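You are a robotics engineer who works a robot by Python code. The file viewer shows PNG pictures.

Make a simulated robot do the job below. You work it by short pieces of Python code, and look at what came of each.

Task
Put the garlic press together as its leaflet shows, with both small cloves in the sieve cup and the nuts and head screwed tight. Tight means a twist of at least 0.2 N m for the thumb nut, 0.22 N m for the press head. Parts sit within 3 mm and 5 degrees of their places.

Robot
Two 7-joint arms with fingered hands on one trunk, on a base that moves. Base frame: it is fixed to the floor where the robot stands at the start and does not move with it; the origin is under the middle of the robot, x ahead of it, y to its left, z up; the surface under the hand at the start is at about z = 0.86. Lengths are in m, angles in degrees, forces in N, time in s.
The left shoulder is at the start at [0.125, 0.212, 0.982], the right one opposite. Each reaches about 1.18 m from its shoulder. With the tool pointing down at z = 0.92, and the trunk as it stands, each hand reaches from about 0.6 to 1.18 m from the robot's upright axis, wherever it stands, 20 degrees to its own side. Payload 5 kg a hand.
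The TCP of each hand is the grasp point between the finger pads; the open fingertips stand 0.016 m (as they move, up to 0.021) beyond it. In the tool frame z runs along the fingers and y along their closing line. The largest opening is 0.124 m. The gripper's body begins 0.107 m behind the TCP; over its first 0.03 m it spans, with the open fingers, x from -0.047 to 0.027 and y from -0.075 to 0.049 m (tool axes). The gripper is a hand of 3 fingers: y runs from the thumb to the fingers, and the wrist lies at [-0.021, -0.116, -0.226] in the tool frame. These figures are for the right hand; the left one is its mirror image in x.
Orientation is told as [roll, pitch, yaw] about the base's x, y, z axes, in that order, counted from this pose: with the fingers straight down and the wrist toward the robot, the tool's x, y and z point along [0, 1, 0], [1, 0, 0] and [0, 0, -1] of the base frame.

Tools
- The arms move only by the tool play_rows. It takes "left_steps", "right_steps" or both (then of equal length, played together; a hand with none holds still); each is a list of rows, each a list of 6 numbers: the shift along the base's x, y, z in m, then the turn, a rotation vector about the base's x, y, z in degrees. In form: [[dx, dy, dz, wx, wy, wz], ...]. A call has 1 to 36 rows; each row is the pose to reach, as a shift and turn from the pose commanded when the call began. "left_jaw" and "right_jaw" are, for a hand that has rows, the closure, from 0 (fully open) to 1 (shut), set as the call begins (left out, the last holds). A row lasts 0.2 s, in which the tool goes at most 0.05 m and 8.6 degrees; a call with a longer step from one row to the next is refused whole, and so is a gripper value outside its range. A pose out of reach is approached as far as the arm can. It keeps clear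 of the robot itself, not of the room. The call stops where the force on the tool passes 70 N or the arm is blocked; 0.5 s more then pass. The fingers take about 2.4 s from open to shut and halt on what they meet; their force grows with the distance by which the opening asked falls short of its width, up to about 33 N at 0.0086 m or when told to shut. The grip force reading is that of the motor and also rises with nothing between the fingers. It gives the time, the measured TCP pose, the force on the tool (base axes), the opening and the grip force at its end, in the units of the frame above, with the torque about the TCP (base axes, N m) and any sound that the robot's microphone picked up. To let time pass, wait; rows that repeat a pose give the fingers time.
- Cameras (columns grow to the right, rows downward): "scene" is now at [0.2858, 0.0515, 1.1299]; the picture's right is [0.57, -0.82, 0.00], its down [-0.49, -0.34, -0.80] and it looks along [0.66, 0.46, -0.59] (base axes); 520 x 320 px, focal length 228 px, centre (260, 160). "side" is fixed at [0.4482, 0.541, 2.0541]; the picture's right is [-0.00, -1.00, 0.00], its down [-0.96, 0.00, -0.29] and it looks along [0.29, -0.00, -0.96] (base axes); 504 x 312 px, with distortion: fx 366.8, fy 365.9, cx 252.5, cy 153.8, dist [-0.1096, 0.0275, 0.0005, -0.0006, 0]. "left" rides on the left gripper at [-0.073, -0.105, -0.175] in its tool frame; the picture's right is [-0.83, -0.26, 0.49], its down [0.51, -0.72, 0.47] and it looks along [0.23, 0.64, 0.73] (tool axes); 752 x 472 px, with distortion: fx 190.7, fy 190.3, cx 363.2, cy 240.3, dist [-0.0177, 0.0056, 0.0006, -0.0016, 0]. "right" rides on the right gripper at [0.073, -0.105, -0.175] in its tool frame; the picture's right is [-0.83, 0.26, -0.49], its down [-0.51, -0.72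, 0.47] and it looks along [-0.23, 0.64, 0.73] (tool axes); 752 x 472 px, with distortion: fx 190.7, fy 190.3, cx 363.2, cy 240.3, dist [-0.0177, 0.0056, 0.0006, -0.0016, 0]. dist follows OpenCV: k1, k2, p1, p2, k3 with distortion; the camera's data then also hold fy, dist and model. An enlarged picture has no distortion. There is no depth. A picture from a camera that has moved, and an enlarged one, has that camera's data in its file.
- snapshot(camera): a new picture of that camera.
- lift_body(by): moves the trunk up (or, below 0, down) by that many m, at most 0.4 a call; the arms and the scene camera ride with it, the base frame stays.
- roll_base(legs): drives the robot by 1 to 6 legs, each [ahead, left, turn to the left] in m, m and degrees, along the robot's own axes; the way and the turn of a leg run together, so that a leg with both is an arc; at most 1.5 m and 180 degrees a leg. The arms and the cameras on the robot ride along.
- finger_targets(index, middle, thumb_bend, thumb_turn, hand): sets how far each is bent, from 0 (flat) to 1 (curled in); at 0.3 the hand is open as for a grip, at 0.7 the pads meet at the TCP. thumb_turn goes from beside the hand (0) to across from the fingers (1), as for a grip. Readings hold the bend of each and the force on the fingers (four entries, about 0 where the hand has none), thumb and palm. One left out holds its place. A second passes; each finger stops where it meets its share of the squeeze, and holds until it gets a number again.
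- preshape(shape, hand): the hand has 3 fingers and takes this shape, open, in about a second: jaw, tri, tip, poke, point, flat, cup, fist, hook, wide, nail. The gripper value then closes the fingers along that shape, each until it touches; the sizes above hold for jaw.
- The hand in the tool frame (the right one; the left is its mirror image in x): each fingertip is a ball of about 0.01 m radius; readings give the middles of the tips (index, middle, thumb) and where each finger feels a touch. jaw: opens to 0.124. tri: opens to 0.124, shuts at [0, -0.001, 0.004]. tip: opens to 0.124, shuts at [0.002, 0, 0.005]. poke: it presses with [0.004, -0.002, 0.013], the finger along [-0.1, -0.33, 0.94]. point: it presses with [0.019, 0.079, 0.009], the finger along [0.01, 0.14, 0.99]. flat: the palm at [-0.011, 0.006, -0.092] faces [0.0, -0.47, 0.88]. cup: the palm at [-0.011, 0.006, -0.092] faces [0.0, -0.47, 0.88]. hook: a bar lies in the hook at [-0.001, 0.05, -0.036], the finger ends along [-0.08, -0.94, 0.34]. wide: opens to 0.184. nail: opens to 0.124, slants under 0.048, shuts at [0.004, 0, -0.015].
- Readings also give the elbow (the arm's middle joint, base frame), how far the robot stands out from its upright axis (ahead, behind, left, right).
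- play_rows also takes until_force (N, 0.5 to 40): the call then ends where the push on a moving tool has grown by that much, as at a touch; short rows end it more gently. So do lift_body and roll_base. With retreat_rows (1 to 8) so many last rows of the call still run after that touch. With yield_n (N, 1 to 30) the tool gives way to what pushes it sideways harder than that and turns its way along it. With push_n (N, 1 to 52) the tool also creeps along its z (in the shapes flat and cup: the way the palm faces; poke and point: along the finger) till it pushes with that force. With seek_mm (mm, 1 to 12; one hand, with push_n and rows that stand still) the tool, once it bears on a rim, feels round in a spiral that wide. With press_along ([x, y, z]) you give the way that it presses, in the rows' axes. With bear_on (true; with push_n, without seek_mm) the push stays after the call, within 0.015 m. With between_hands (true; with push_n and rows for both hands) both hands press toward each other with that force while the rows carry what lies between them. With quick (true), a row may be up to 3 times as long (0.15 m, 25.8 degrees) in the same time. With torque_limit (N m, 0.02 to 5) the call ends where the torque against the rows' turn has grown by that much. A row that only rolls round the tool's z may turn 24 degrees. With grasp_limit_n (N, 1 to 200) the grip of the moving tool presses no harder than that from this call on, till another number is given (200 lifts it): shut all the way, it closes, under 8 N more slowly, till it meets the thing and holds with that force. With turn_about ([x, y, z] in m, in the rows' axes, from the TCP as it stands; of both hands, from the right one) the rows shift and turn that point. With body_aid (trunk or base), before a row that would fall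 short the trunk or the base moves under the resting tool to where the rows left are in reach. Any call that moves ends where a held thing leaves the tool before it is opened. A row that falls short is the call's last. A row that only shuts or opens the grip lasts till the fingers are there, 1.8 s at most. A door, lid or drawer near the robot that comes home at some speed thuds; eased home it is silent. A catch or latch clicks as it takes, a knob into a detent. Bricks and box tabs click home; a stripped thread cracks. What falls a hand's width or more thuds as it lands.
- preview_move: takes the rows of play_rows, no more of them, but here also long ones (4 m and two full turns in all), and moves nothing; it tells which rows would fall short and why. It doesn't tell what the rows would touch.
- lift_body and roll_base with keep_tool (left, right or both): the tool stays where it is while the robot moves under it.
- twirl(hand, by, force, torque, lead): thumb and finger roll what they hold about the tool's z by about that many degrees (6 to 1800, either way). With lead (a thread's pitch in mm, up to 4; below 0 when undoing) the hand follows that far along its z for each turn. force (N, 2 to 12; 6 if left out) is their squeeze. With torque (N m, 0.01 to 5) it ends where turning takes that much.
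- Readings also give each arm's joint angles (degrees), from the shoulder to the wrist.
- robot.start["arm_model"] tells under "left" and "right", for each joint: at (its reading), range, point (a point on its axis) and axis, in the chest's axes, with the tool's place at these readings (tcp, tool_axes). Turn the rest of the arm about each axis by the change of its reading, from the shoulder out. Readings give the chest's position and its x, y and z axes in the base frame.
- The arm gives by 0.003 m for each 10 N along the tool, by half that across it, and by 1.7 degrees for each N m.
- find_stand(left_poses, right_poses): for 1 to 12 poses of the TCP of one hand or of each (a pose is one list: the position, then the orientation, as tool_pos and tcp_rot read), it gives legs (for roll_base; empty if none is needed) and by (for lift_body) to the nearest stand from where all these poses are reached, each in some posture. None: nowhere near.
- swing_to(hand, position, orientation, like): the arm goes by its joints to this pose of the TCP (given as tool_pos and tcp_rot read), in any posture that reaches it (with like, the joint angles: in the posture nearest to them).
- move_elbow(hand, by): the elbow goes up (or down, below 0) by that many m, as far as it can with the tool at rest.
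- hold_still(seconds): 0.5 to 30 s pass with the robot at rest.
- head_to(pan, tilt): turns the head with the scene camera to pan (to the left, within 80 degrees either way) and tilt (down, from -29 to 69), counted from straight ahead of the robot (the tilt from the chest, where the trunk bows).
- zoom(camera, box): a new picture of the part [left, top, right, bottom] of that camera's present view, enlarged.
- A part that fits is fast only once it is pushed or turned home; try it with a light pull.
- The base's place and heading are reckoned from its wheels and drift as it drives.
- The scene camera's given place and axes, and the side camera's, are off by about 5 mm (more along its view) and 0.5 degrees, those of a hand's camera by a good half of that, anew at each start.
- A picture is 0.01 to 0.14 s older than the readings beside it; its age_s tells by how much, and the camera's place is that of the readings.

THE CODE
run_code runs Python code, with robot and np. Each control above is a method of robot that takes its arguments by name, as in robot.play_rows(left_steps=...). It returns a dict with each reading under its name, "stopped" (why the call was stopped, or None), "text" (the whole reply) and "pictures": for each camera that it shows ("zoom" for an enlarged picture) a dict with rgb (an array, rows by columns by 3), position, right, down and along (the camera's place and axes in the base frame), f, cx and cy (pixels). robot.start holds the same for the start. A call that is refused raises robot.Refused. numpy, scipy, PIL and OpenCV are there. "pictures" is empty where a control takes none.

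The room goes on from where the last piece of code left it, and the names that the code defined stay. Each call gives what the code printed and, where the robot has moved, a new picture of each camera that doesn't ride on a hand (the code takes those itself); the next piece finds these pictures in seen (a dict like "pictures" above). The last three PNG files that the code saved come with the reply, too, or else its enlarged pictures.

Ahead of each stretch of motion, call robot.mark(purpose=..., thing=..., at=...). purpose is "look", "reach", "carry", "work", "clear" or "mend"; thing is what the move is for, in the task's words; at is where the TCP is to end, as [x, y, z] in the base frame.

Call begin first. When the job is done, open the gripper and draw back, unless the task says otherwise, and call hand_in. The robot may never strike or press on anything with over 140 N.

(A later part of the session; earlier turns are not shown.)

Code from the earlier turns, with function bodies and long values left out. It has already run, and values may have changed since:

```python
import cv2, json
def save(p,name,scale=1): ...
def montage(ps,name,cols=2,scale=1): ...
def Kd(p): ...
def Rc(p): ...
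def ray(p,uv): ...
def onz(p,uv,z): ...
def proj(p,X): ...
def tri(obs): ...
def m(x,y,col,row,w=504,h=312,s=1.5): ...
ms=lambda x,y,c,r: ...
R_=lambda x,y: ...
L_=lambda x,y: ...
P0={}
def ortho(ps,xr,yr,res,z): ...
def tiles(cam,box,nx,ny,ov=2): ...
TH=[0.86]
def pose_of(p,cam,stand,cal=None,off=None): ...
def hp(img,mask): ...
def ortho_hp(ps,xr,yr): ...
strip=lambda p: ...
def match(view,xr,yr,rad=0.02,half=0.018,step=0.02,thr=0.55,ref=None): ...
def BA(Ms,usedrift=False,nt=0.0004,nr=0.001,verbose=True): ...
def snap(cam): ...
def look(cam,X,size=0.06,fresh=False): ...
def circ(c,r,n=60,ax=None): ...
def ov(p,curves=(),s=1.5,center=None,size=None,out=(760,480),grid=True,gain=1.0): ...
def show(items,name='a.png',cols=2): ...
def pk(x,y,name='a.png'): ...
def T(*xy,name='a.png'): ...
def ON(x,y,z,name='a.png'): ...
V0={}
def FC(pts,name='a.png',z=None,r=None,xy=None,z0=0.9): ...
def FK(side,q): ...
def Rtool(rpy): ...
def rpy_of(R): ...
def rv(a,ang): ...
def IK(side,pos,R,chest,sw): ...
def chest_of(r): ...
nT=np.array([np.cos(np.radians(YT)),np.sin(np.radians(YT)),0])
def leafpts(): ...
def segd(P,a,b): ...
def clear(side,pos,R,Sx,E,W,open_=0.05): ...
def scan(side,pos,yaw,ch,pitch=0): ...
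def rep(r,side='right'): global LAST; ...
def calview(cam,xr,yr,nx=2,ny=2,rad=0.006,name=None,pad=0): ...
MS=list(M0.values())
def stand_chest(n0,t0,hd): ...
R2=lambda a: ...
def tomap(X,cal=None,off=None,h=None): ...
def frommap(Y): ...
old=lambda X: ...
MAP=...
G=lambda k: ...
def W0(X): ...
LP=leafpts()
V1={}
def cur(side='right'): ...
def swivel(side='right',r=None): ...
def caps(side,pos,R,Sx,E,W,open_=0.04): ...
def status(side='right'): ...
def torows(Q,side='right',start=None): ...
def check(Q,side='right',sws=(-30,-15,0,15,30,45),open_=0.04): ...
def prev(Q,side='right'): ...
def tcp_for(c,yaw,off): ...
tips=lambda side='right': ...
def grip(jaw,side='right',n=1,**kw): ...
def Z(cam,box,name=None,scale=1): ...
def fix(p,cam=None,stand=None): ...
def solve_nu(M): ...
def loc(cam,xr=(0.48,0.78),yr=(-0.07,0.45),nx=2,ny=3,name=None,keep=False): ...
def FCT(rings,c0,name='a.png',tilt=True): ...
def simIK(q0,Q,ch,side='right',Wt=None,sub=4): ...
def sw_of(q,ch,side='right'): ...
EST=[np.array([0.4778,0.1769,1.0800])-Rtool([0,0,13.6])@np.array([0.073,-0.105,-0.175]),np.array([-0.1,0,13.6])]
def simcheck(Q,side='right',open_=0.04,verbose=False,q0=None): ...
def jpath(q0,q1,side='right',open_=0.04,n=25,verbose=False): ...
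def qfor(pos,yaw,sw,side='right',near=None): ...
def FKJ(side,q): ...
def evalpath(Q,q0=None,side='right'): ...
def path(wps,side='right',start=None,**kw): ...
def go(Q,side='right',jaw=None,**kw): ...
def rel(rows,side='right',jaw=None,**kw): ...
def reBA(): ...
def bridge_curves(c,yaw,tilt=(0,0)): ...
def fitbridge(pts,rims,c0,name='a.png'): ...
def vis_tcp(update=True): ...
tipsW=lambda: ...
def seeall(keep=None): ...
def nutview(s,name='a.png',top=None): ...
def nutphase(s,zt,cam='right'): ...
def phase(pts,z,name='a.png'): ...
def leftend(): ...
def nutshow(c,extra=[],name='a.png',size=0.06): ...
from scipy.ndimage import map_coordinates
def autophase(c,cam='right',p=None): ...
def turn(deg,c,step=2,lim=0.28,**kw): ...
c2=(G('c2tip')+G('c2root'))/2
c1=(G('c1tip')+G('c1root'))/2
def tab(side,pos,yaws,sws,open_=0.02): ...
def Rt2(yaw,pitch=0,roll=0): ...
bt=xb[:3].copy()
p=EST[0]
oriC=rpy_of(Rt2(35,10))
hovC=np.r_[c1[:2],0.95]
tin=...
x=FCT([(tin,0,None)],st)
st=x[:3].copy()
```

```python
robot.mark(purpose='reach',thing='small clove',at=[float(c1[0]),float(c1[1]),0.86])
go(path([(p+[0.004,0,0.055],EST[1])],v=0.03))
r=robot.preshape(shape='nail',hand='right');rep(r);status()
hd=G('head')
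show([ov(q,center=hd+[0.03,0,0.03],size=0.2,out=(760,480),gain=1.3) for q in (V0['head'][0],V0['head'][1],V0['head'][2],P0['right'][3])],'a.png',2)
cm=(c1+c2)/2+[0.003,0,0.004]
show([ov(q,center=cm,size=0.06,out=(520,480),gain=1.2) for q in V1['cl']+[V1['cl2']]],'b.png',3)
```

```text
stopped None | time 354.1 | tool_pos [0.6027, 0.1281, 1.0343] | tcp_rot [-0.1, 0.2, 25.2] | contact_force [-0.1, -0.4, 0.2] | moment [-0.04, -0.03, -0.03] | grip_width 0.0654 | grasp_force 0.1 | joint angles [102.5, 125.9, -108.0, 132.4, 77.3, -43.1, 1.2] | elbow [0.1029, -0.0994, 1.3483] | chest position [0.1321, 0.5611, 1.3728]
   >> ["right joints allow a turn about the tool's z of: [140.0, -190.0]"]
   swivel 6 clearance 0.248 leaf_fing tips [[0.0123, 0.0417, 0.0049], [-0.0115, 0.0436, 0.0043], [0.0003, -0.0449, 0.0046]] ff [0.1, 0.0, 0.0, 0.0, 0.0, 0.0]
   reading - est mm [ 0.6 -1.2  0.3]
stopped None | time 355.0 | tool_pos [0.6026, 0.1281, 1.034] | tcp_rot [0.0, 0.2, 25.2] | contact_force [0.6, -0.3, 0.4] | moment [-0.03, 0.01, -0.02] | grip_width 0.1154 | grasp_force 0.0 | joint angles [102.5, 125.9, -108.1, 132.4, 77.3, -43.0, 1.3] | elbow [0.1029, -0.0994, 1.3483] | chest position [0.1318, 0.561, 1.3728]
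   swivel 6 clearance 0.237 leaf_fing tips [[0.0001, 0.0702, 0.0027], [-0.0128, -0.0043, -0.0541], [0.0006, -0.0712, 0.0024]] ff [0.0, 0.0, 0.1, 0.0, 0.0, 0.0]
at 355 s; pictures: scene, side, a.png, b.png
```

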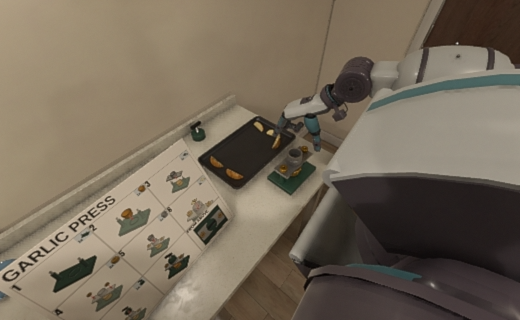

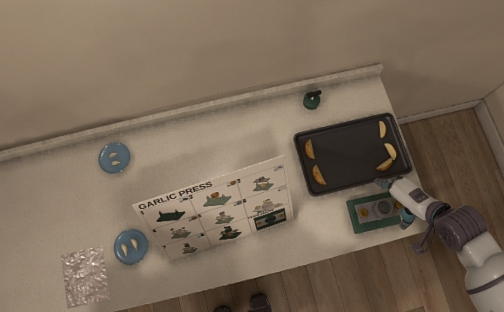

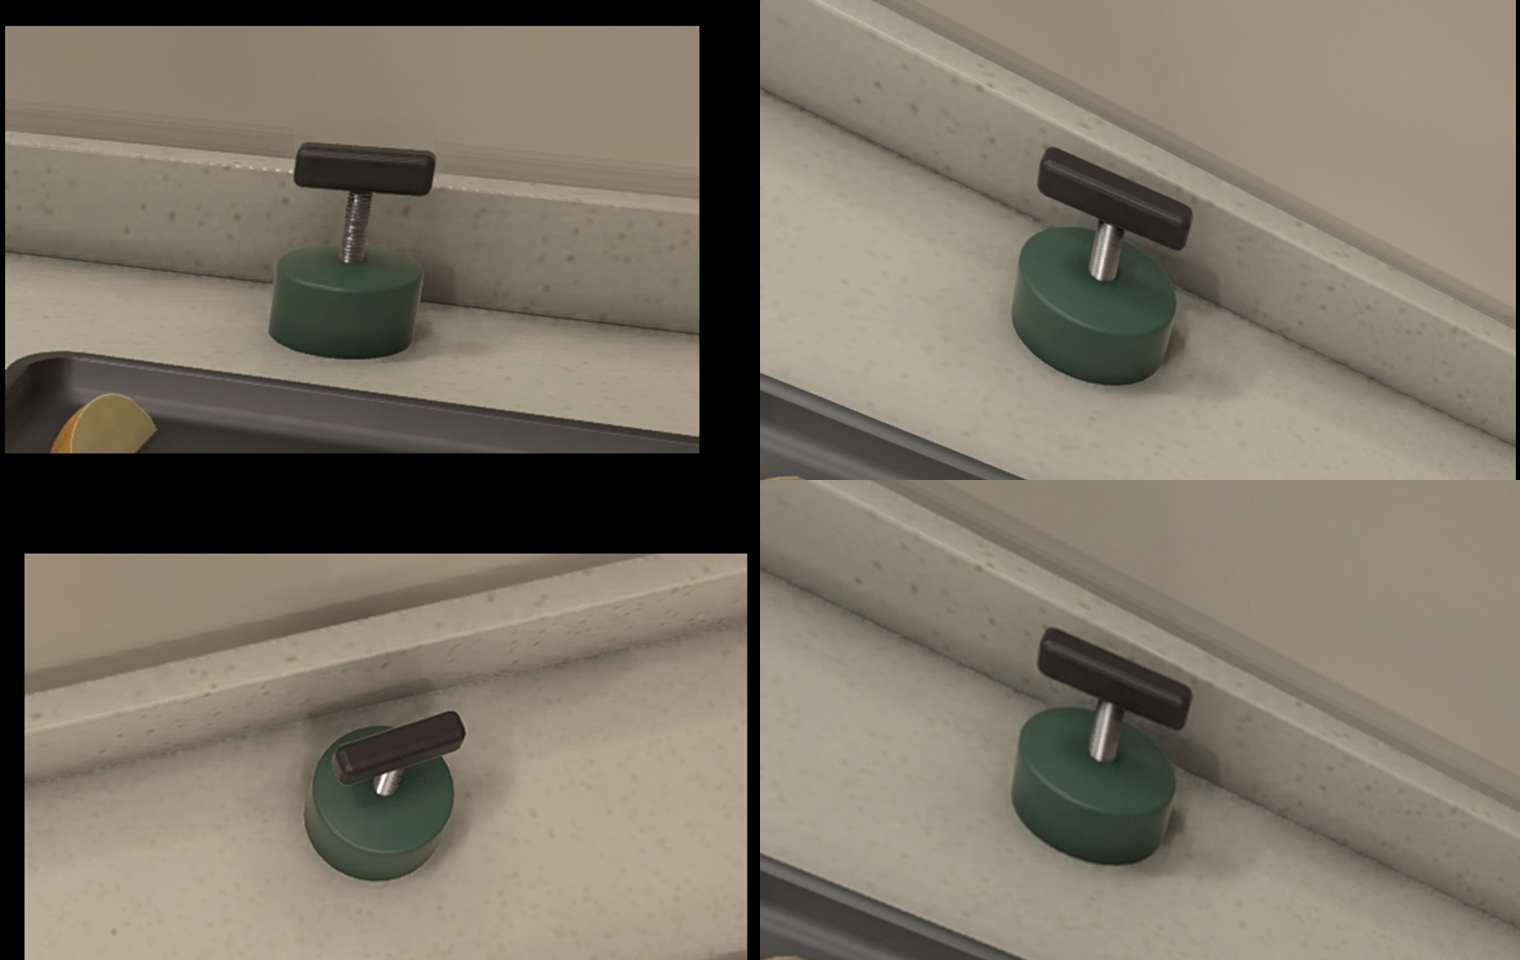

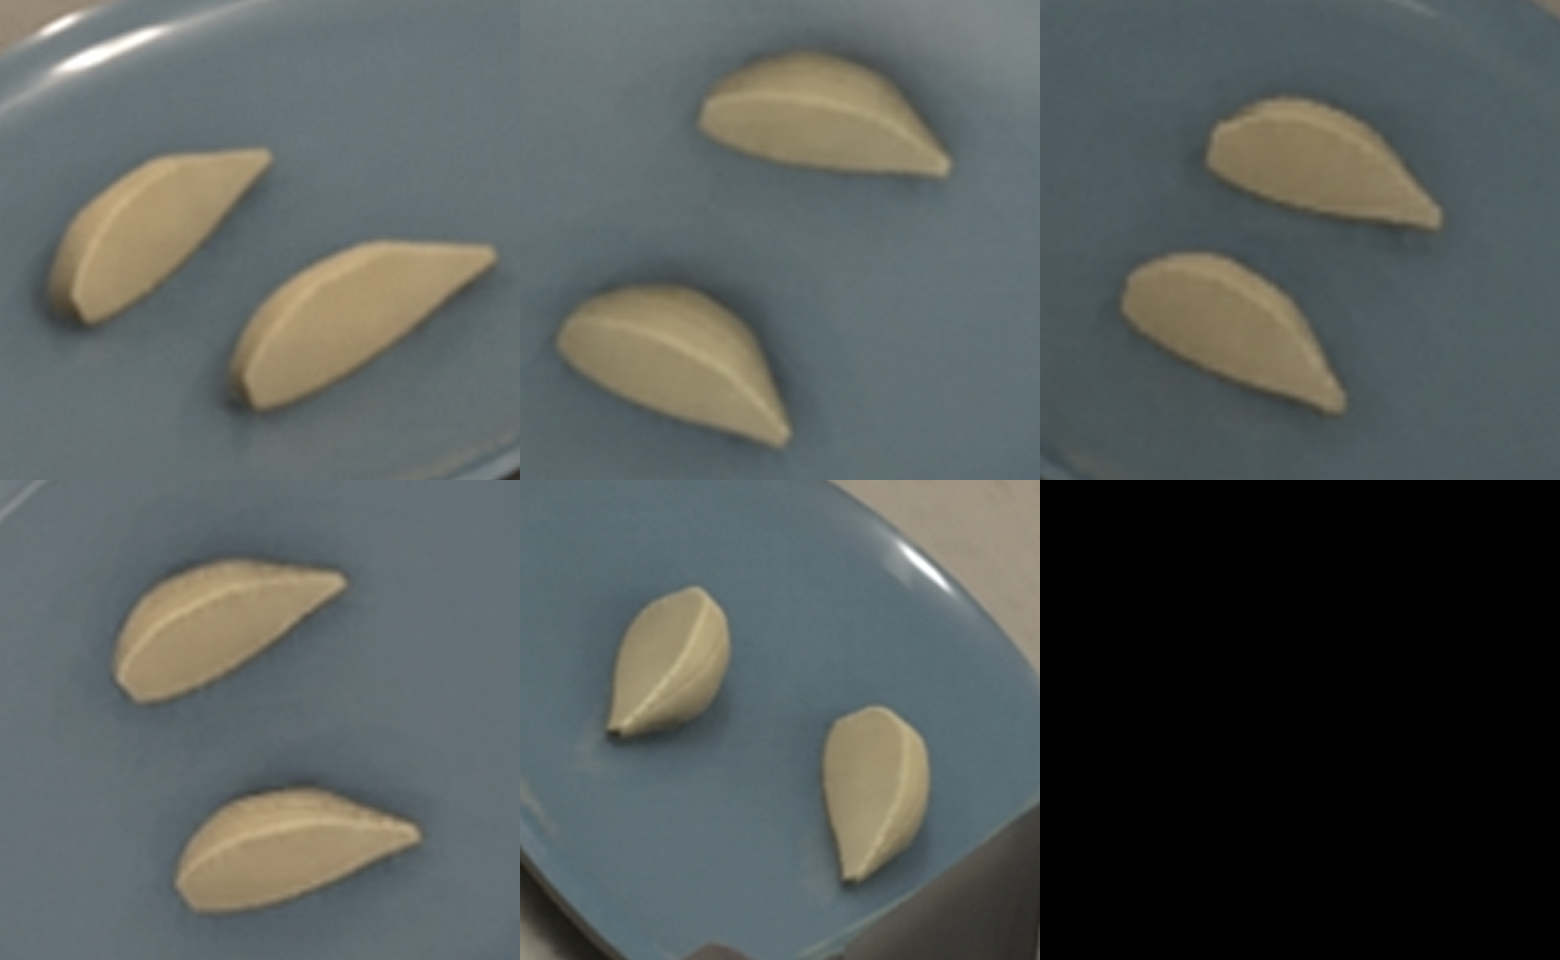

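```python
fo=[ON(x,y,TH[0]) for x,y in [(30,785),(430,690),(740,617),(770,95),(1500,435)]];print('splash foot n',[round(f@nT,4) for f in fo])
def onn(x,y,n): o,v=ray(*pk(x,y)); return o+v*(n-o@nT)/(v@nT)
nf=np.mean([f@nT for f in fo]);tp=onn(1300,235,nf);print('top',tp[2]-TH[0],onn(600,203,nf)[2]-TH[0],'back n',ON(430,600,tp[2])@nT)
reBA()
nus={M['p']['cam']:M['nu'] for M in MS if M.get('name')=='st1'}
CV=[dict(q,nu=nus.get(q['cam'])) for q in V1['cl']]+[dict(V1['cl2'],nu=[M for M in MS if M.get('name')=='svhover'][0]['nu'])]
def hull(views,c,rad=0.021,res=0.0004):
    g=np.stack(np.meshgrid(np.arange(-rad,rad,res),np.arange(-rad,rad,res),np.arange(0,0.02,res),indexing='ij'),-1).reshape(-1,3)+[c[0],c[1],TH[0]]
    for q in views:
        im=np.asarray(q['rgb']).astype('f4');s=cv2.GaussianBlur((im[...,0]-im[...,2])/(im.sum(2)+1),(0,0),0.6);uv=proj(fix(q),g)
        g=g[map_coordinates(s,[uv[:,1],uv[:,0]],order=1)>0.005]
    return g
CL={}
for k in ('c1','c2'):
    a,b=G(k+'root'),G(k+'tip');u=(b-a)*[1,1,0];u/=np.linalg.norm(u);w=np.array([-u[1],u[0],0]);g=hull(CV,(a+b)/2);g=g[np.abs((g-a)@w)<0.014]
    s=(g-a)@u;t=(g-a)@w;z=g[:,2]-TH[0];print(k,'dir',np.degrees(np.arctan2(w[1],w[0])).round(1),'len',s.min().round(4),s.max().round(4),'centroid s,t,z',s.mean().round(4),t.mean().round(4),z.mean().round(4))
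    mid=np.abs(s-s.mean())<0.002
    print('  ',[(round(zz*1000),round(t[m_].min()*1000,1),round(t[m_].max()*1000,1)) for zz in np.arange(0.001,0.019,0.002) for m_ in [mid&(np.abs(z-zz)<0.0005)] if m_.any()])
    CL[k]=dict(a=a,u=u,w=w,s=s.mean(),g=g)
```

```text
splash foot n [np.float64(1.0866), np.float64(1.0899), np.float64(1.0923), np.float64(1.0867), np.float64(1.0927)]
top 0.05300199823937457 0.04817017540281654 back n 1.1056070260208466
right cal [ 1.17  1.15 -2.06] [-0.02  0.04  0.02] h 0.8605
c1 dir 30.3 len -0.0006 0.0296 centroid s,t,z 0.0128 0.0031 0.0079
   [(1, np.float64(0.3), np.float64(12.9)), (3, np.float64(-1.5), np.float64(12.3)), (5, np.float64(-3.0), np.float64(11.8)), (7, np.float64(-3.7), np.float64(11.3)), (9, np.float64(-4.2), np.float64(10.8)), (11, np.float64(-4.6), np.float64(10.0)), (13, np.float64(-5.1), np.float64(8.5)), (15, np.float64(-5.5), np.float64(6.6)), (17, np.float64(-5.9), np.float64(4.6))]
c2 dir 16.8 len -0.001 0.0291 centroid s,t,z 0.0126 0.0035 0.0075
   [(1, np.float64(-0.4), np.float64(10.9)), (3, np.float64(-1.7), np.float64(11.4)), (5, np.float64(-2.4), np.float64(11.4)), (7, np.float64(-2.9), np.float64(11.3)), (9, np.float64(-3.2), np.float64(10.8)), (11, np.float64(-3.4), np.float64(10.1)), (13, np.float64(-3.2), np.float64(8.9)), (15, np.float64(-2.7), np.float64(6.8)), (17, np.float64(-1.9), np.float64(4.7))]
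at 355 s; pictures: none, as the robot has not moved
```

```python
WALL=1.105
def clear(side,pos,R,Sx,E,W,open_=0.05):
    out={}
    for k,(a,b,r) in caps(side,pos,R,Sx,E,W,open_).items():
        out['leaf_'+k]=segd(LP,a,b)-r; out['wall_'+k]=WALL-max(a@nT,b@nT)-r
    k=min(out,key=out.get); return out[k],k
LP=leafpts()
for k in CL: d=CL[k];d['c']=d['a']+d['u']*0.0118+d['w']*0.0045;print(k,d['c'],d['c']@nT)
oriC=rpy_of(Rt2(35,8));p=EST[0]
hovC=np.r_[CL['c1']['c'][:2]-0.004*nT[:2],0.93]
Q=path([([0.72,0.18,1.07],45),([0.87,0.40,1.13],85),([0.845,0.72,1.15],76),(np.r_[hovC[:2]+[0,-0.02],1.06],oriC+[0,-1,4]),(hovC,oriC)]);simcheck(Q,open_=0.015)
for k in CL: tab('right',np.r_[CL[k]['c'][:2],0.86],[rpy_of(Rt2(35,pt)) for pt in (4,8,12)],(25,30,35),open_=0.015)
```

```text
c1 [0.8022 1.0024 0.8678] 1.0071186424085334
c2 [0.773  0.9901 0.8676] 0.9759692410868568
rows 31 sw [6, 5, 4, 3, 3, 3, 3, 4, 4, 5, 5, 6, 6, 7, 8, 9, 10, 11, 13, 15, 17, 20, 23, 26, 27, 29, 29, 29, 30, 30, 30] 
  min clear 0.033 wall_fing row 31 margins [ 54.  22.  24.  12.  43.  55. 105.] min|q6| 40.0 max step [ 3.  6.  2.  5.  5.  3. 12.] end [ 102.   -1. -123.   69.   76.  -45.   67.]
right [-0.  4. 35.]  0.031bar -42 0.035fin -40 0.035fin -37
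right [ 0.  8. 35.]  0.029fin -43 0.029fin -41 0.029fin -38
right [ 0. 12. 35.]  0.024fin -45 0.024fin -42 0.024fin -40
right [-0.  4. 35.]  0.019bar -44 0.023bar -42 0.026bar -39
right [ 0.  8. 35.]  0.029bar -45 0.033bar -42 0.037bar -39
right [ 0. 12. 35.]  0.038bar -46 0.042bar -43 0.046bar -40
at 355 s; pictures: none, as the robot has not moved
```

```python
oriC=rpy_of(Rt2(33,5));hovC=np.r_[CL['c1']['c'][:2],0.91]
Q=path([([0.72,0.18,1.07],45),([0.87,0.40,1.13],85),([0.845,0.72,1.15],76),(np.r_[hovC[:2]+[-0.003,-0.02],1.06],oriC+[0,-1,4]),(hovC,oriC)]);simcheck(Q,open_=0.015)
go(Q,jaw=0.80)
def seeC(name=None):
    loc('right',(0.62,0.92),(0.82,1.2),name=name,keep=name is not None);loc('left',(0.5,0.95),(0.7,1.25),2,2);snap('side');vis_tcp()
seeC('c1hover')
X=EST[0]+[0,0,0.0]
show([ov(look(c,X,0.13),[[t] for t in tipsW()]+[[EST[0]],[CL['c1']['c']]],center=X,size=0.13,out=(760,560),gain=1.3) for c in ['right','left','side']],'a.png',2)
```

```text
rows 31 sw [6, 5, 4, 3, 3, 3, 3, 4, 4, 5, 5, 6, 6, 7, 8, 9, 10, 12, 13, 16, 19, 22, 24, 26, 28, 29, 29, 29, 29, 29, 29] 
  min clear 0.033 wall_fing row 31 margins [54. 22. 24. 12. 43. 56. 98.] min|q6| 40.0 max step [ 3.  6.  2.  4.  6.  3. 13.] end [ 100.   -1. -123.   69.   68.  -45.   74.]
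stopped None | time 364.0 | tool_pos [0.8028, 1.0012, 0.9088] | tcp_rot [-0.4, 4.9, 32.8] | contact_force [0.3, 0.0, 1.1] | moment [-0.02, -0.02, -0.03] | grip_width 0.0257 | grasp_force 0.0 | joint angles [96.5, 1.2, -116.1, 69.0, 62.9, -49.2, 71.3] | elbow [0.6638, 0.5369, 1.3281] | chest position [0.1317, 0.5613, 1.3727]
   >> ["right joints allow a turn about the tool's z of: [80.0, -90.0]"]
   swivel 21 clearance 0.033 wall_fing tips [[0.0054, 0.023, -0.0153], [-0.0126, -0.0045, -0.0564], [0.0031, -0.0225, -0.0167]] ff [0.0, 0.1, 0.1, 0.0, 0.0, 0.1]
   reading - est mm [ 0.6 -1.2 -1.2]
c1hover right 123 mean shift mm [0.1  0.82]
   nu [-0.3   0.23  0.64] [ 0.109 -0.062 -0.044] rms 0.06
None left 286 mean shift mm [-2.7   0.23]
   nu [ 0.19 -0.28 -0.43] [ 0.113  0.116 -0.135] rms 0.07
   vision tcp [0.8016 1.0022 0.9093] minus est mm [-0.6 -0.2 -0.7] minus reading [-1.2  1.   0.5] rpy [-0.43  4.86 32.88]
at 364 s; pictures: scene, side, a.png
```

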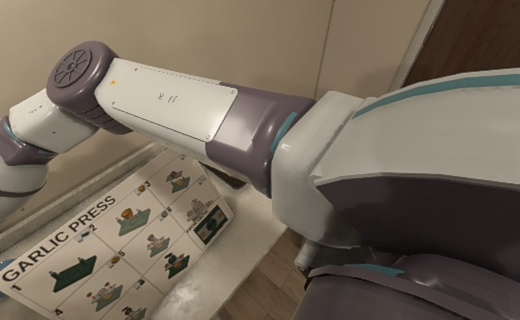

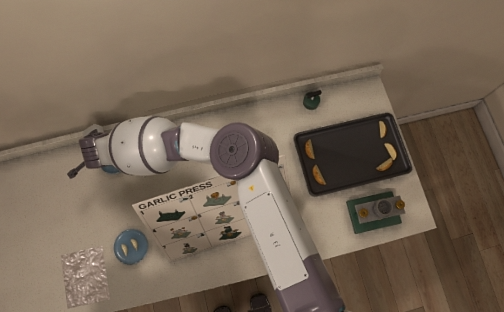

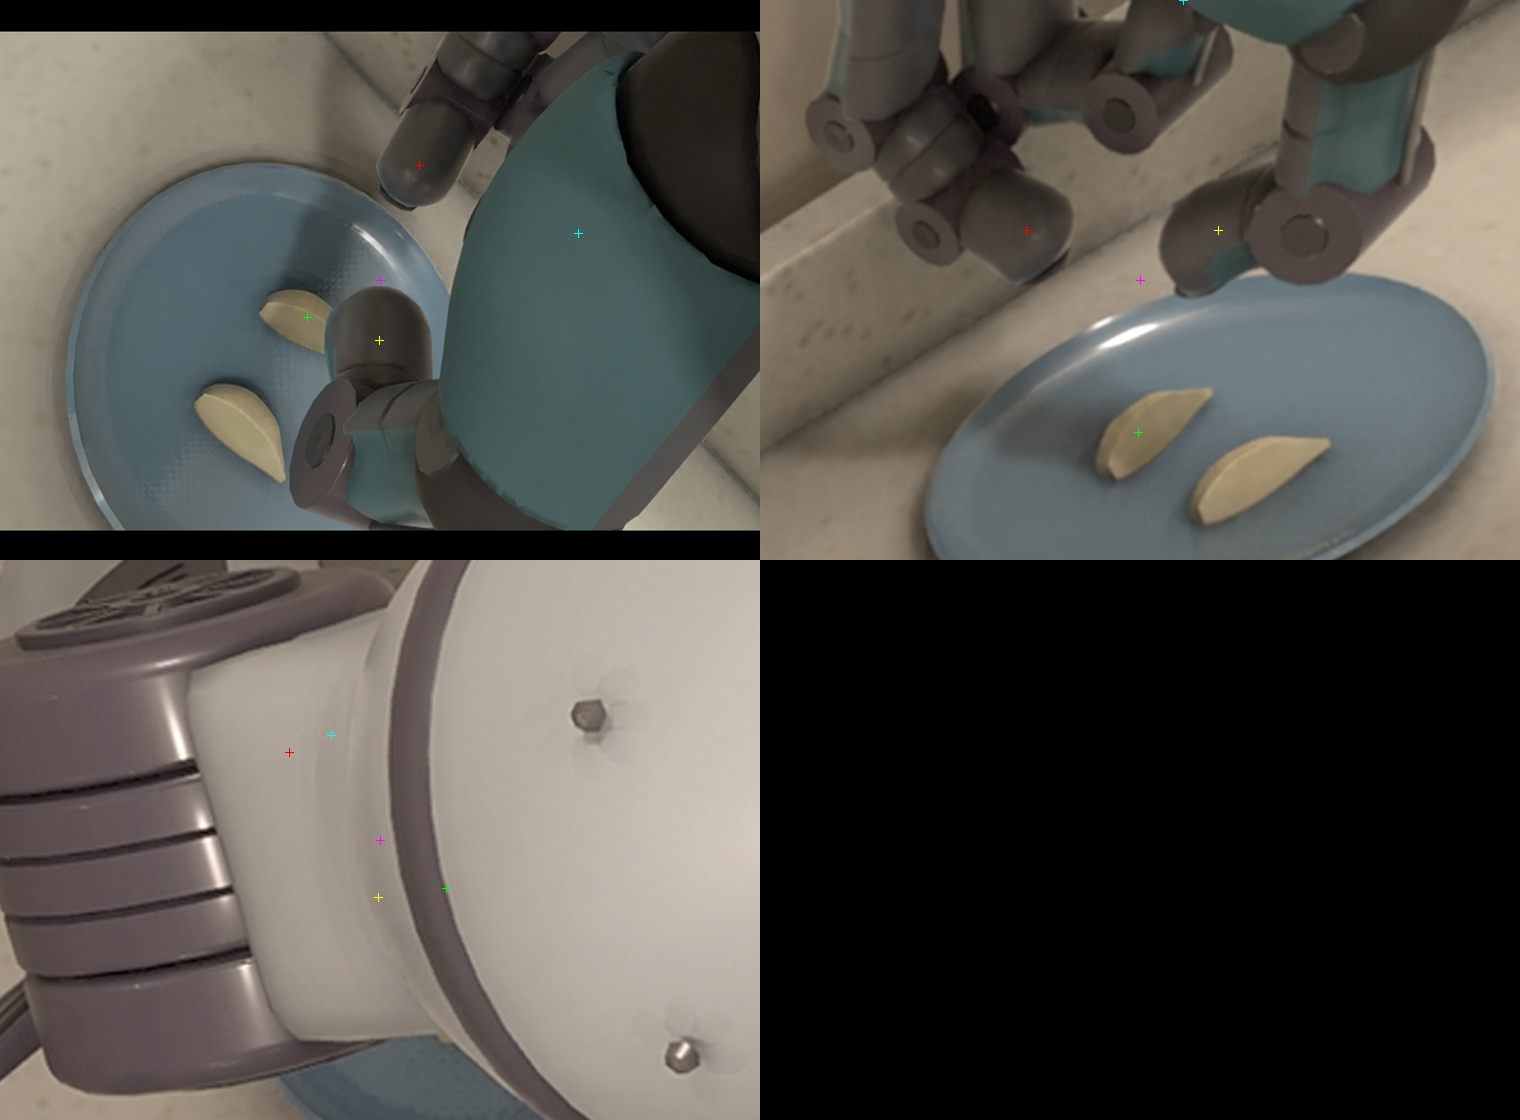

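```python
Rt=Rtool(EST[1]);tl=lambda X:Rt.T@(X-EST[0])
kn=T((1305,235),(318,441));print('thumb knuckle face',tl(kn[0]),kn[1])
ni=T((1030,280),(398,207));print('index nail',tl(ni[0]),ni[1])
def onx(x,y,xx):
    o,v=ray(*pk(x,y));o=tl(o);v=Rt.T@v;return o+v*(xx-o[0])/v[0]
print('thumb nail',onx(1187,295,0.0035),'thumb front',onx(1160,245,0.0035),'index front',onx(1073,220,0.005),'index low',onx(1022,283,0.005),'knuckle bottom',onx(1305,284,tl(kn[0])[0]))
print('plate floor guess from front edges',[round(T(*pp)[0][2]-TH[0],4) for pp in [((283,482),(1329,443)),((196,403),(1205,521))]])
def cloudc(k):
    d=CL[k];g=d['g'];t=(g-d['a'])@d['w'];z=g[:,2]-TH[0]
    return g[(z>0.003)&(z<0.0165)&(z<0.004+(t+0.003)*1.9)]
for k,o in (('c1','c2'),):
  for yw in (33,45,55,62,70):
    R=Rt2(yw,0);c=CL[k]['c'];tc=np.r_[c[:2],TH[0]+0.004]-R@[0.004,0,-0.003];s=[]
    for cen,rr in (([0.003,-0.0215,-0.0165],0.0105),([0.003,-0.034,-0.02],0.0105),([0.003,-0.045,-0.024],0.013),([0.005,0.0215,-0.0155],0.0105)):
        P=tc+R@cen;s.append((round(np.linalg.norm(cloudc(o)-P,axis=1).min()*1000-rr*1000,1),round(np.linalg.norm((cloudc(k)-P)[:,:2],axis=1).min()*1000-rr*1000,1)))
    print(k,yw,[(float(a),float(b)) for a,b in s])
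tab('right',np.r_[CL['c1']['c'][:2],0.861],[55,62],(20,25),open_=0.015)
```

```text
thumb knuckle face [ 0.0124 -0.0496 -0.0249] [0.09 0.09]
index nail [0.001  0.0248 0.002 ] [2.57 2.57]
thumb nail [ 0.0035 -0.0144 -0.0004] thumb front [ 0.0035 -0.0089 -0.0124] index front [ 0.005   0.0108 -0.0183] index low [ 0.005   0.0263 -0.0008] knuckle bottom [ 0.0124 -0.0493 -0.0136]
plate floor guess from front edges [np.float64(0.0053), np.float64(0.0053)]
c1 33 [(-1.9, 3.9), (-4.8, 16.4), (1.6, 24.9), (36.0, 3.2)]
c1 45 [(0.3, 3.3), (-0.6, 15.5), (3.0, 23.9), (35.0, 3.0)]
c1 55 [(2.9, 2.1), (3.4, 14.0), (5.8, 21.9), (33.8, 2.6)]
c1 62 [(5.1, 1.1), (6.3, 12.3), (8.8, 20.2), (32.7, 2.3)]
c1 70 [(7.8, -0.6), (10.0, 10.3), (12.6, 18.3), (31.3, 2.2)]
right 55  0.026bar -31 0.032bar -29
right 62  0.029bar -28 0.036bar -25
at 364 s; pictures: none, as the robot has not moved
```

```python
yawC=53;c=CL['c1']['c'];g=tcp_for(np.r_[c[:2],TH[0]+0.0085],yawC,[0.004,0.0002,-0.001])
Q=path([(g+[0,0,0.022],yawC),(g,yawC)],v=0.012,w=6);simcheck(Q,open_=0.015)
simcheck(path([(g+[0,0,0.022],yawC),(g-[0,0,0.005],yawC)],v=0.012,w=6),open_=0.015);
```

```text
rows 9 sw [21, 21, 21, 21, 21, 21, 21, 21, 21] 
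  min clear 0.032 leaf_barrel row 9 margins [ 73.  24.  29.  66. 101.  66. 101.] min|q6| 33.0 max step [1. 1. 0. 1. 1. 4. 5.] end [  93.    4. -118.   68.   61.  -33.   54.]
rows 9 sw [21, 21, 21, 21, 22, 21, 21, 21, 21] 
  min clear 0.029 leaf_barrel row 9 margins [ 73.  24.  29.  66. 101.  66. 101.] min|q6| 32.0 max step [1. 1. 0. 1. 1. 4. 5.] end [  93.    4. -118.   68.   61.  -32.   54.]
at 364 s; pictures: none, as the robot has not moved
```

```python
go(Q)
seeC()
def cloveshow(X,name='a.png',size=0.08): show([ov(look(c,X,size),[[t] for t in tipsW()[[0,2]]]+[[X]],center=X,size=size,out=(760,520),gain=1.3) for c in ['right','left']],name,2)
cloveshow(CL['c1']['c'])
```

```text
stopped None | time 366.1 | tool_pos [0.8067, 0.9983, 0.8681] | tcp_rot [0.3, 0.1, 52.7] | contact_force [-0.1, -0.4, -0.1] | moment [0.01, 0.02, -0.01] | grip_width 0.0257 | grasp_force 0.1 | joint angles [93.0, 4.4, -117.3, 68.4, 61.6, -33.1, 53.1] | elbow [0.6688, 0.5142, 1.2974] | chest position [0.1319, 0.5608, 1.3728]
   >> ["right joints allow a turn about the tool's z of: [100.0, -10.0]"]
   swivel 21 clearance 0.031 leaf_barrel tips [[0.0054, 0.023, -0.0153], [-0.0126, -0.0045, -0.0564], [0.0031, -0.0225, -0.0167]] ff [0.0, 0.0, 0.0, 0.0, 0.0, 0.1]
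   reading - est mm [ 1.4 -1.5  0.1]
None right 121 mean shift mm [ 0.22 -0.95]
   nu [ 0.3  -0.62 -0.73] [ 0.004 -0.024  0.004] rms 0.06
None left 285 mean shift mm [-2.56  0.38]
   nu [ 0.11 -0.03 -0.25] [ 0.104  0.116 -0.13 ] rms 0.07
   vision tcp [0.8051 0.9982 0.8685] minus est mm [-0.1 -1.6  0.5] minus reading [-1.6 -0.1  0.4] rpy [ 0.31  0.13 52.79]
at 366 s; pictures: scene, side, a.png
```

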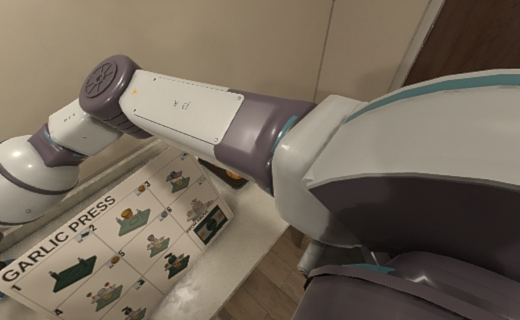

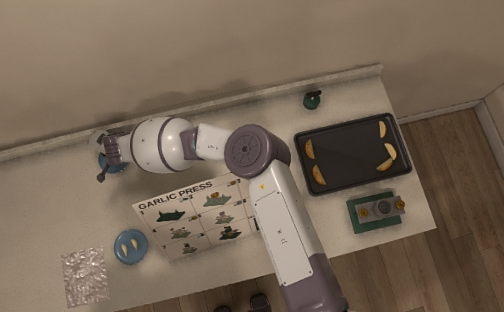

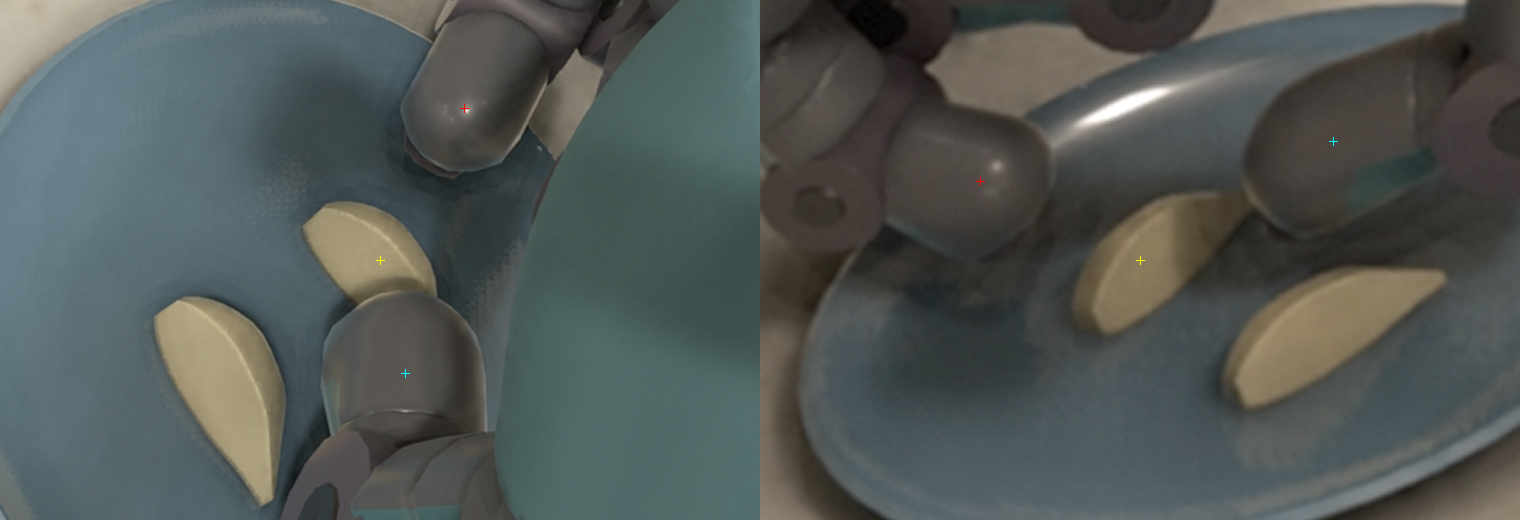

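```python
rel([[-0.0003,0.0015,0]]*5,push_n=3)
r=grip(1.0,n=3,grasp_limit_n=5,push_n=3);print(r.get('right_touch'))
seeC()
cloveshow(CL['c1']['c'])
```

```text
stopped None | time 367.5 | tool_pos [0.8064, 1.0001, 0.8621] | tcp_rot [0.3, 0.1, 52.7] | contact_force [0.5, 0.0, 0.1] | moment [0.0, 0.01, -0.01] | grip_width 0.0257 | grasp_force 0.0 | joint angles [92.4, 4.0, -117.3, 67.5, 61.5, -32.8, 52.9] | elbow [0.6701, 0.514, 1.2937] | chest position [0.1319, 0.5611, 1.3728]
   >> ["right joints allow a turn about the tool's z of: [100.0, -10.0]"]
   swivel 20 clearance 0.027 leaf_barrel tips [[0.0054, 0.023, -0.0153], [-0.0126, -0.0045, -0.0564], [0.0031, -0.0225, -0.0167]] ff [0.0, 0.0, 0.0, 0.0, 0.0, 0.0]
   moved mm [-0.3  1.8 -6. ]
stopped None | time 369.8 | tool_pos [0.8057, 1.0002, 0.8633] | tcp_rot [0.3, 0.1, 52.7] | contact_force [0.8, -0.4, 5.3] | moment [-0.02, 0.04, 0.0] | grip_width 0.0026 | grasp_force 4.8 | joint angles [92.4, 4.0, -117.2, 67.4, 61.6, -32.8, 52.8] | elbow [0.6701, 0.514, 1.2937] | chest position [0.1314, 0.5608, 1.3729]
   >> ["right joints allow a turn about the tool's z of: [100.0, -10.0]"]
   swivel 20 clearance 0.028 leaf_barrel tips [[0.0055, 0.0098, -0.0136], [-0.0129, -0.005, -0.0674], [0.0029, -0.0137, -0.0167]] ff [6.5, 0.1, 0.0, 0.0, 6.7, 0.0]
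[[0.0015, 0.0036, -0.0064], None, [0.0005, -0.0069, -0.0044]]
None right 123 mean shift mm [-0.87  1.  ]
   nu [-0.84  0.39  0.66] [ 0.067  0.065 -0.019] rms 0.07
None left 284 mean shift mm [-2.59  0.5 ]
   nu [ 0.08  0.1  -0.26] [ 0.104  0.116 -0.131] rms 0.07
   vision tcp [0.8059 1.0001 0.8628] minus est mm [-0.5 -0.   0.7] minus reading [ 0.2 -0.1 -0.5] rpy [ 0.31  0.07 52.75]
at 370 s; pictures: scene, side, a.png
```

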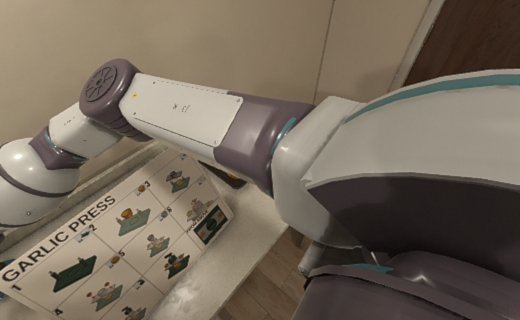

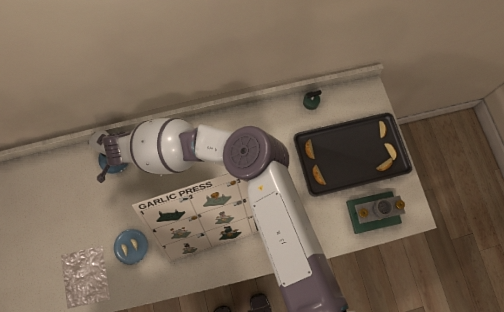

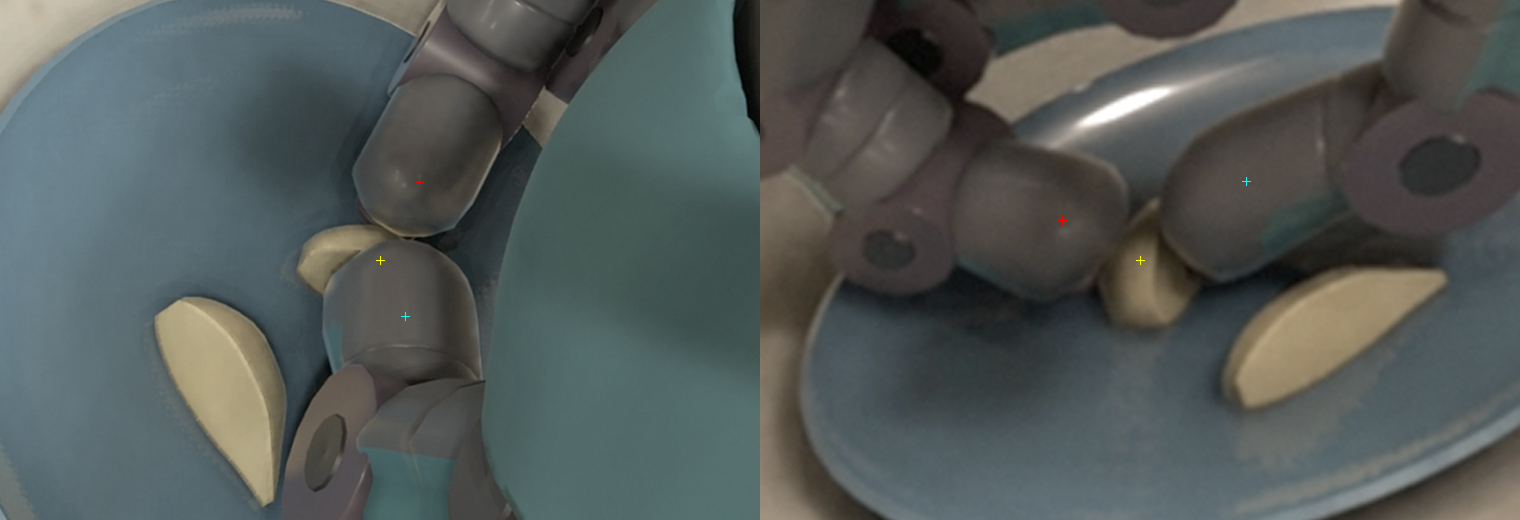

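```python
robot.mark(purpose='carry',thing='small clove',at=[float(st[0]),float(st[1]),0.982])
r=rel([[0,0,z] for z in (0.003,0.009,0.017,0.025)]);print(r.get('right_touch'))
seeC()
cloveshow(CL['c1']['c']+[0,0,0.012])
```

```text
stopped stopped in row 4 (right hand): the held thing left the tool; the commanded pose is now the measured one | time 371.0 | tool_pos [0.8077, 1.0012, 0.8738] | tcp_rot [0.2, 0.1, 52.7] | contact_force [0.6, -0.4, 1.2] | moment [-0.02, 0.04, 0.02] | grip_width 0.0 | grasp_force 4.8 | joint angles [93.0, 4.6, -116.3, 68.6, 61.5, -33.8, 52.6] | elbow [0.6709, 0.5056, 1.3011] | chest position [0.1316, 0.5633, 1.3724]
   >> ["right joints allow a turn about the tool's z of: [100.0, -10.0]", 'stopped in row 4 (right hand): the held thing left the tool; the commanded pose is now the measured one']
   swivel 20 clearance 0.034 leaf_barrel tips [[0.0072, 0.0061, -0.0154], [-0.0132, -0.0027, -0.0686], [0.0034, -0.0121, -0.017]] ff [0.0, 0.0, 0.0, 0.0, 0.0, 0.0]
   moved mm [ 2.   1.  10.5]
None
None right 126 mean shift mm [-1.86 -0.44]
   nu [-1.55 -0.3  -0.35] [ 0.008  0.061 -0.   ] rms 0.06
None left 281 mean shift mm [-0.73 -0.73]
   nu [ 0.19 -0.31  0.17] [ 0.002  0.057 -0.068] rms 0.08
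   vision tcp [0.806  1.0004 0.8731] minus est mm [-1.7 -0.8 -0.7] minus reading [-1.7 -0.8 -0.7] rpy [ 0.25  0.08 52.76]
at 371 s; pictures: scene, side, a.png
```

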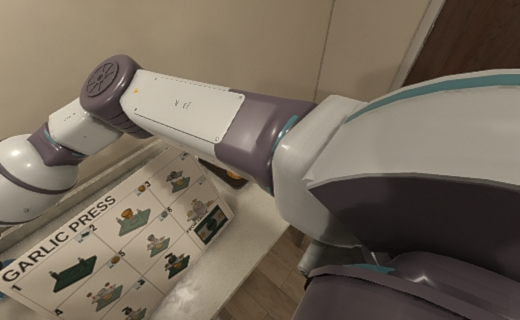

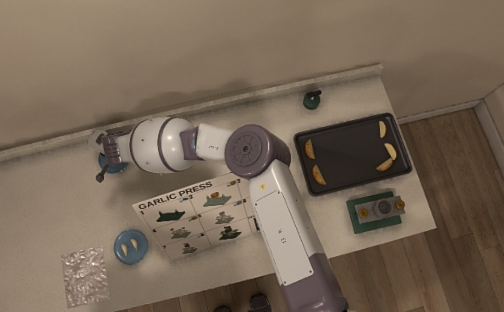

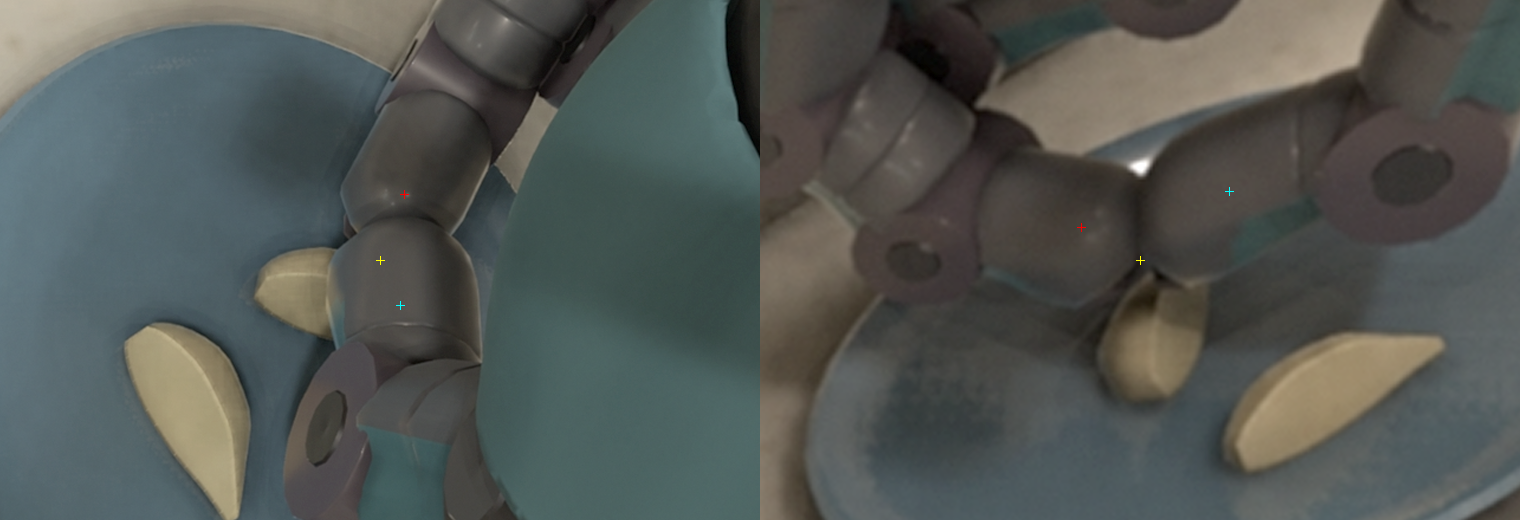

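```python
robot.mark(purpose='mend',thing='small clove',at=[0.806,1.0,0.86])
grip(0.80)
seeC();loc('scene',(0.48,1.1),(-0.07,0.6),1,1) if False else None
cloveshow(CL['c1']['c'],size=0.06)
```

```text
stopped None | time 372.0 | tool_pos [0.8073, 1.0, 0.8729] | tcp_rot [0.3, 0.1, 52.7] | contact_force [0.4, -0.8, 0.1] | moment [0.01, -0.01, 0.0] | grip_width 0.0235 | grasp_force 0.1 | joint angles [92.9, 4.6, -116.4, 68.5, 61.6, -33.8, 52.5] | elbow [0.6698, 0.51, 1.2983] | chest position [0.1309, 0.563, 1.3742]
   >> ["right joints allow a turn about the tool's z of: [100.0, -10.0]"]
   swivel 20 clearance 0.034 leaf_barrel tips [[0.0043, 0.0232, -0.0133], [-0.0128, -0.0048, -0.0568], [0.0019, -0.0232, -0.0157]] ff [0.0, 0.0, 0.0, 0.0, 0.1, 0.0]
None right 120 mean shift mm [ 0.05 -0.05]
   nu [-0.15  0.02  0.12] [-0.027 -0.047 -0.006] rms 0.07
None left 280 mean shift mm [-0.1  -0.81]
   nu [ 0.25 -0.17  0.56] [ 0.001  0.043 -0.076] rms 0.08
   vision tcp [0.8055 1.     0.8732] minus est mm [-0.5 -0.4  0.1] minus reading [-1.8  0.   0.3] rpy [ 0.28  0.11 52.77]
at 372 s; pictures: scene, side, a.png
```

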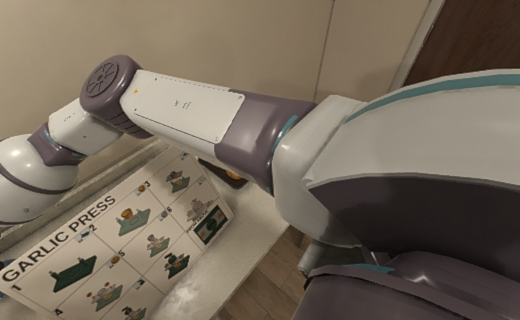

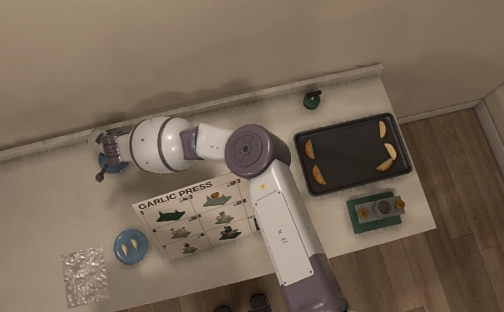

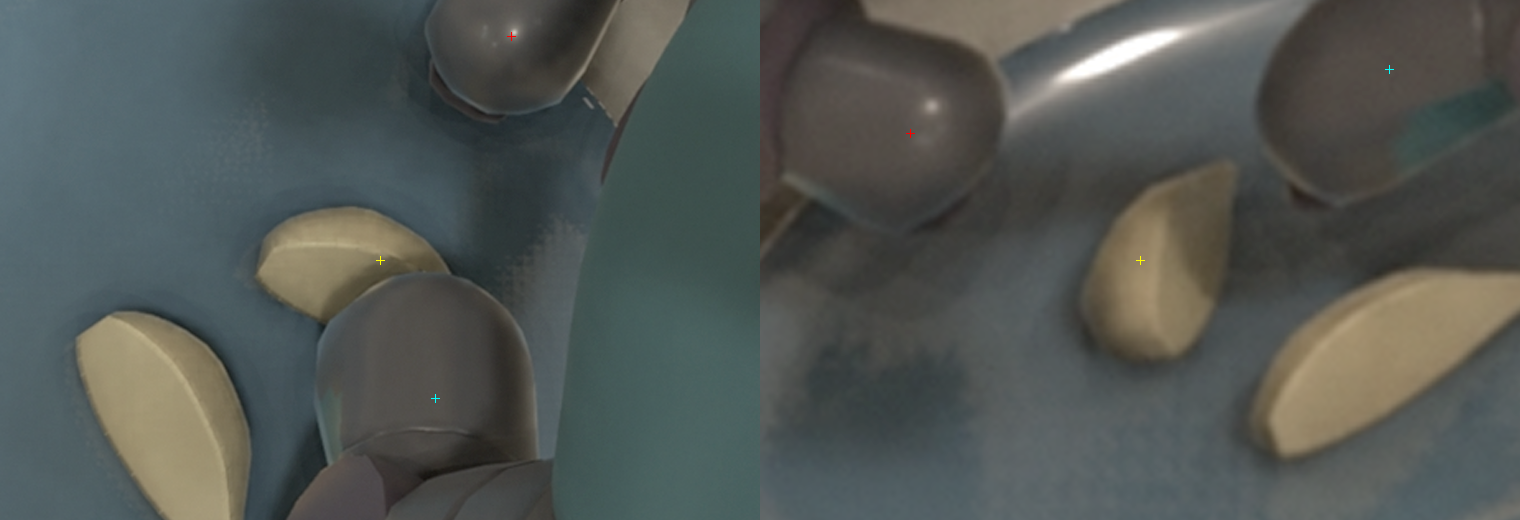

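```python
rt=T((259,274),(1172,354));tp=ON(1229,165,TH[0]+0.0068);print(rt,rt[0][2]-TH[0],tp)
u=(tp-rt[0])*[1,1,0];print(np.linalg.norm(u));u/=np.linalg.norm(u);w=np.array([-u[1],u[0],0]);yw=np.degrees(np.arctan2(w[1],w[0]));c=rt[0]+u*0.0118+w*0.0045;print(yw,c)
yawC=float(np.clip(yw,50,70));g=tcp_for(np.r_[c[:2],0],yawC,[0.0035,0,0]);g[2]=0.865
go(path([(g,yawC)],v=0.006,w=5))
r=rel([[0,0,z] for z in (-0.002,-0.004,-0.005,-0.006,-0.007,-0.008,-0.009,-0.010)],until_force=2);print(r.get('right_touch'))
seeC()
cloveshow(c,size=0.06)
```

```text
(array([0.7877, 1.0038, 0.8655]), array([0., 0.])) 0.005016533158056169 [0.8121 0.9904 0.8673]
0.027815810883824857
61.22026138549076 [0.8002 1.002  0.8655]
stopped None | time 373.1 | tool_pos [0.8033, 1.0021, 0.8632] | tcp_rot [0.0, 0.0, 61.1] | contact_force [0.1, -0.7, -0.2] | moment [0.0, -0.01, 0.01] | grip_width 0.0235 | grasp_force 0.2 | joint angles [92.9, 4.3, -117.8, 66.5, 70.5, -28.4, 38.1] | elbow [0.669, 0.5117, 1.2978] | chest position [0.1312, 0.5633, 1.3739]
   >> ["right joints allow a turn about the tool's z of: [110.0, 0.0]"]
   swivel 21 clearance 0.034 leaf_barrel tips [[0.0043, 0.0232, -0.0133], [-0.0128, -0.0048, -0.0568], [0.0019, -0.0232, -0.0157]] ff [0.0, 0.1, 0.0, 0.0, 0.1, 0.0]
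   reading - est mm [ 0.   1.7 -1.8]
stopped stopped in row 5 (right hand): the force on the tool changed by as much as was asked; the commanded pose now lies on the row's line, as far along as the tool got | time 374.6 | tool_pos [0.8026, 1.0018, 0.86] | tcp_rot [0.1, 0.0, 61.1] | contact_force [0.2, -0.4, 0.7] | moment [0.0, 0.01, 0.0] | grip_width 0.0238 | grasp_force 0.0 | joint angles [92.6, 4.3, -117.7, 66.4, 70.0, -28.3, 38.3] | elbow [0.6702, 0.5118, 1.2945] | chest position [0.1312, 0.563, 1.3739]
   >> ["right joints allow a turn about the tool's z of: [110.0, 0.0]", "stopped in row 5 (right hand): the force on the tool changed by as much as was asked; the commanded pose now lies on the row's line, as far along as the tool got"]
   swivel 21 clearance 0.031 leaf_barrel tips [[0.0043, 0.0232, -0.0133], [-0.0128, -0.0048, -0.0568], [0.0019, -0.0232, -0.0157]] ff [1.1, 0.1, 0.0, 0.1, 0.0, 0.0]
   moved mm [-0.7 -0.3 -3.2]
[[0.0014, 0.0405, -0.0139], None, None]
None right 123 mean shift mm [ 0.23 -0.63]
   nu [-0.04 -0.29  0.05] [-0.08  -0.082  0.009] rms 0.05
None left 276 mean shift mm [-0.08 -0.81]
   nu [ 0.37 -0.15  0.56] [-0.001  0.049 -0.078] rms 0.07
   vision tcp [0.8027 1.0007 0.8614] minus est mm [ 0.1 -1.1  1.4] minus reading [ 0.1 -1.1  1.4] rpy [ 0.07  0.   61.09]
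at 375 s; pictures: scene, side, a.png
```

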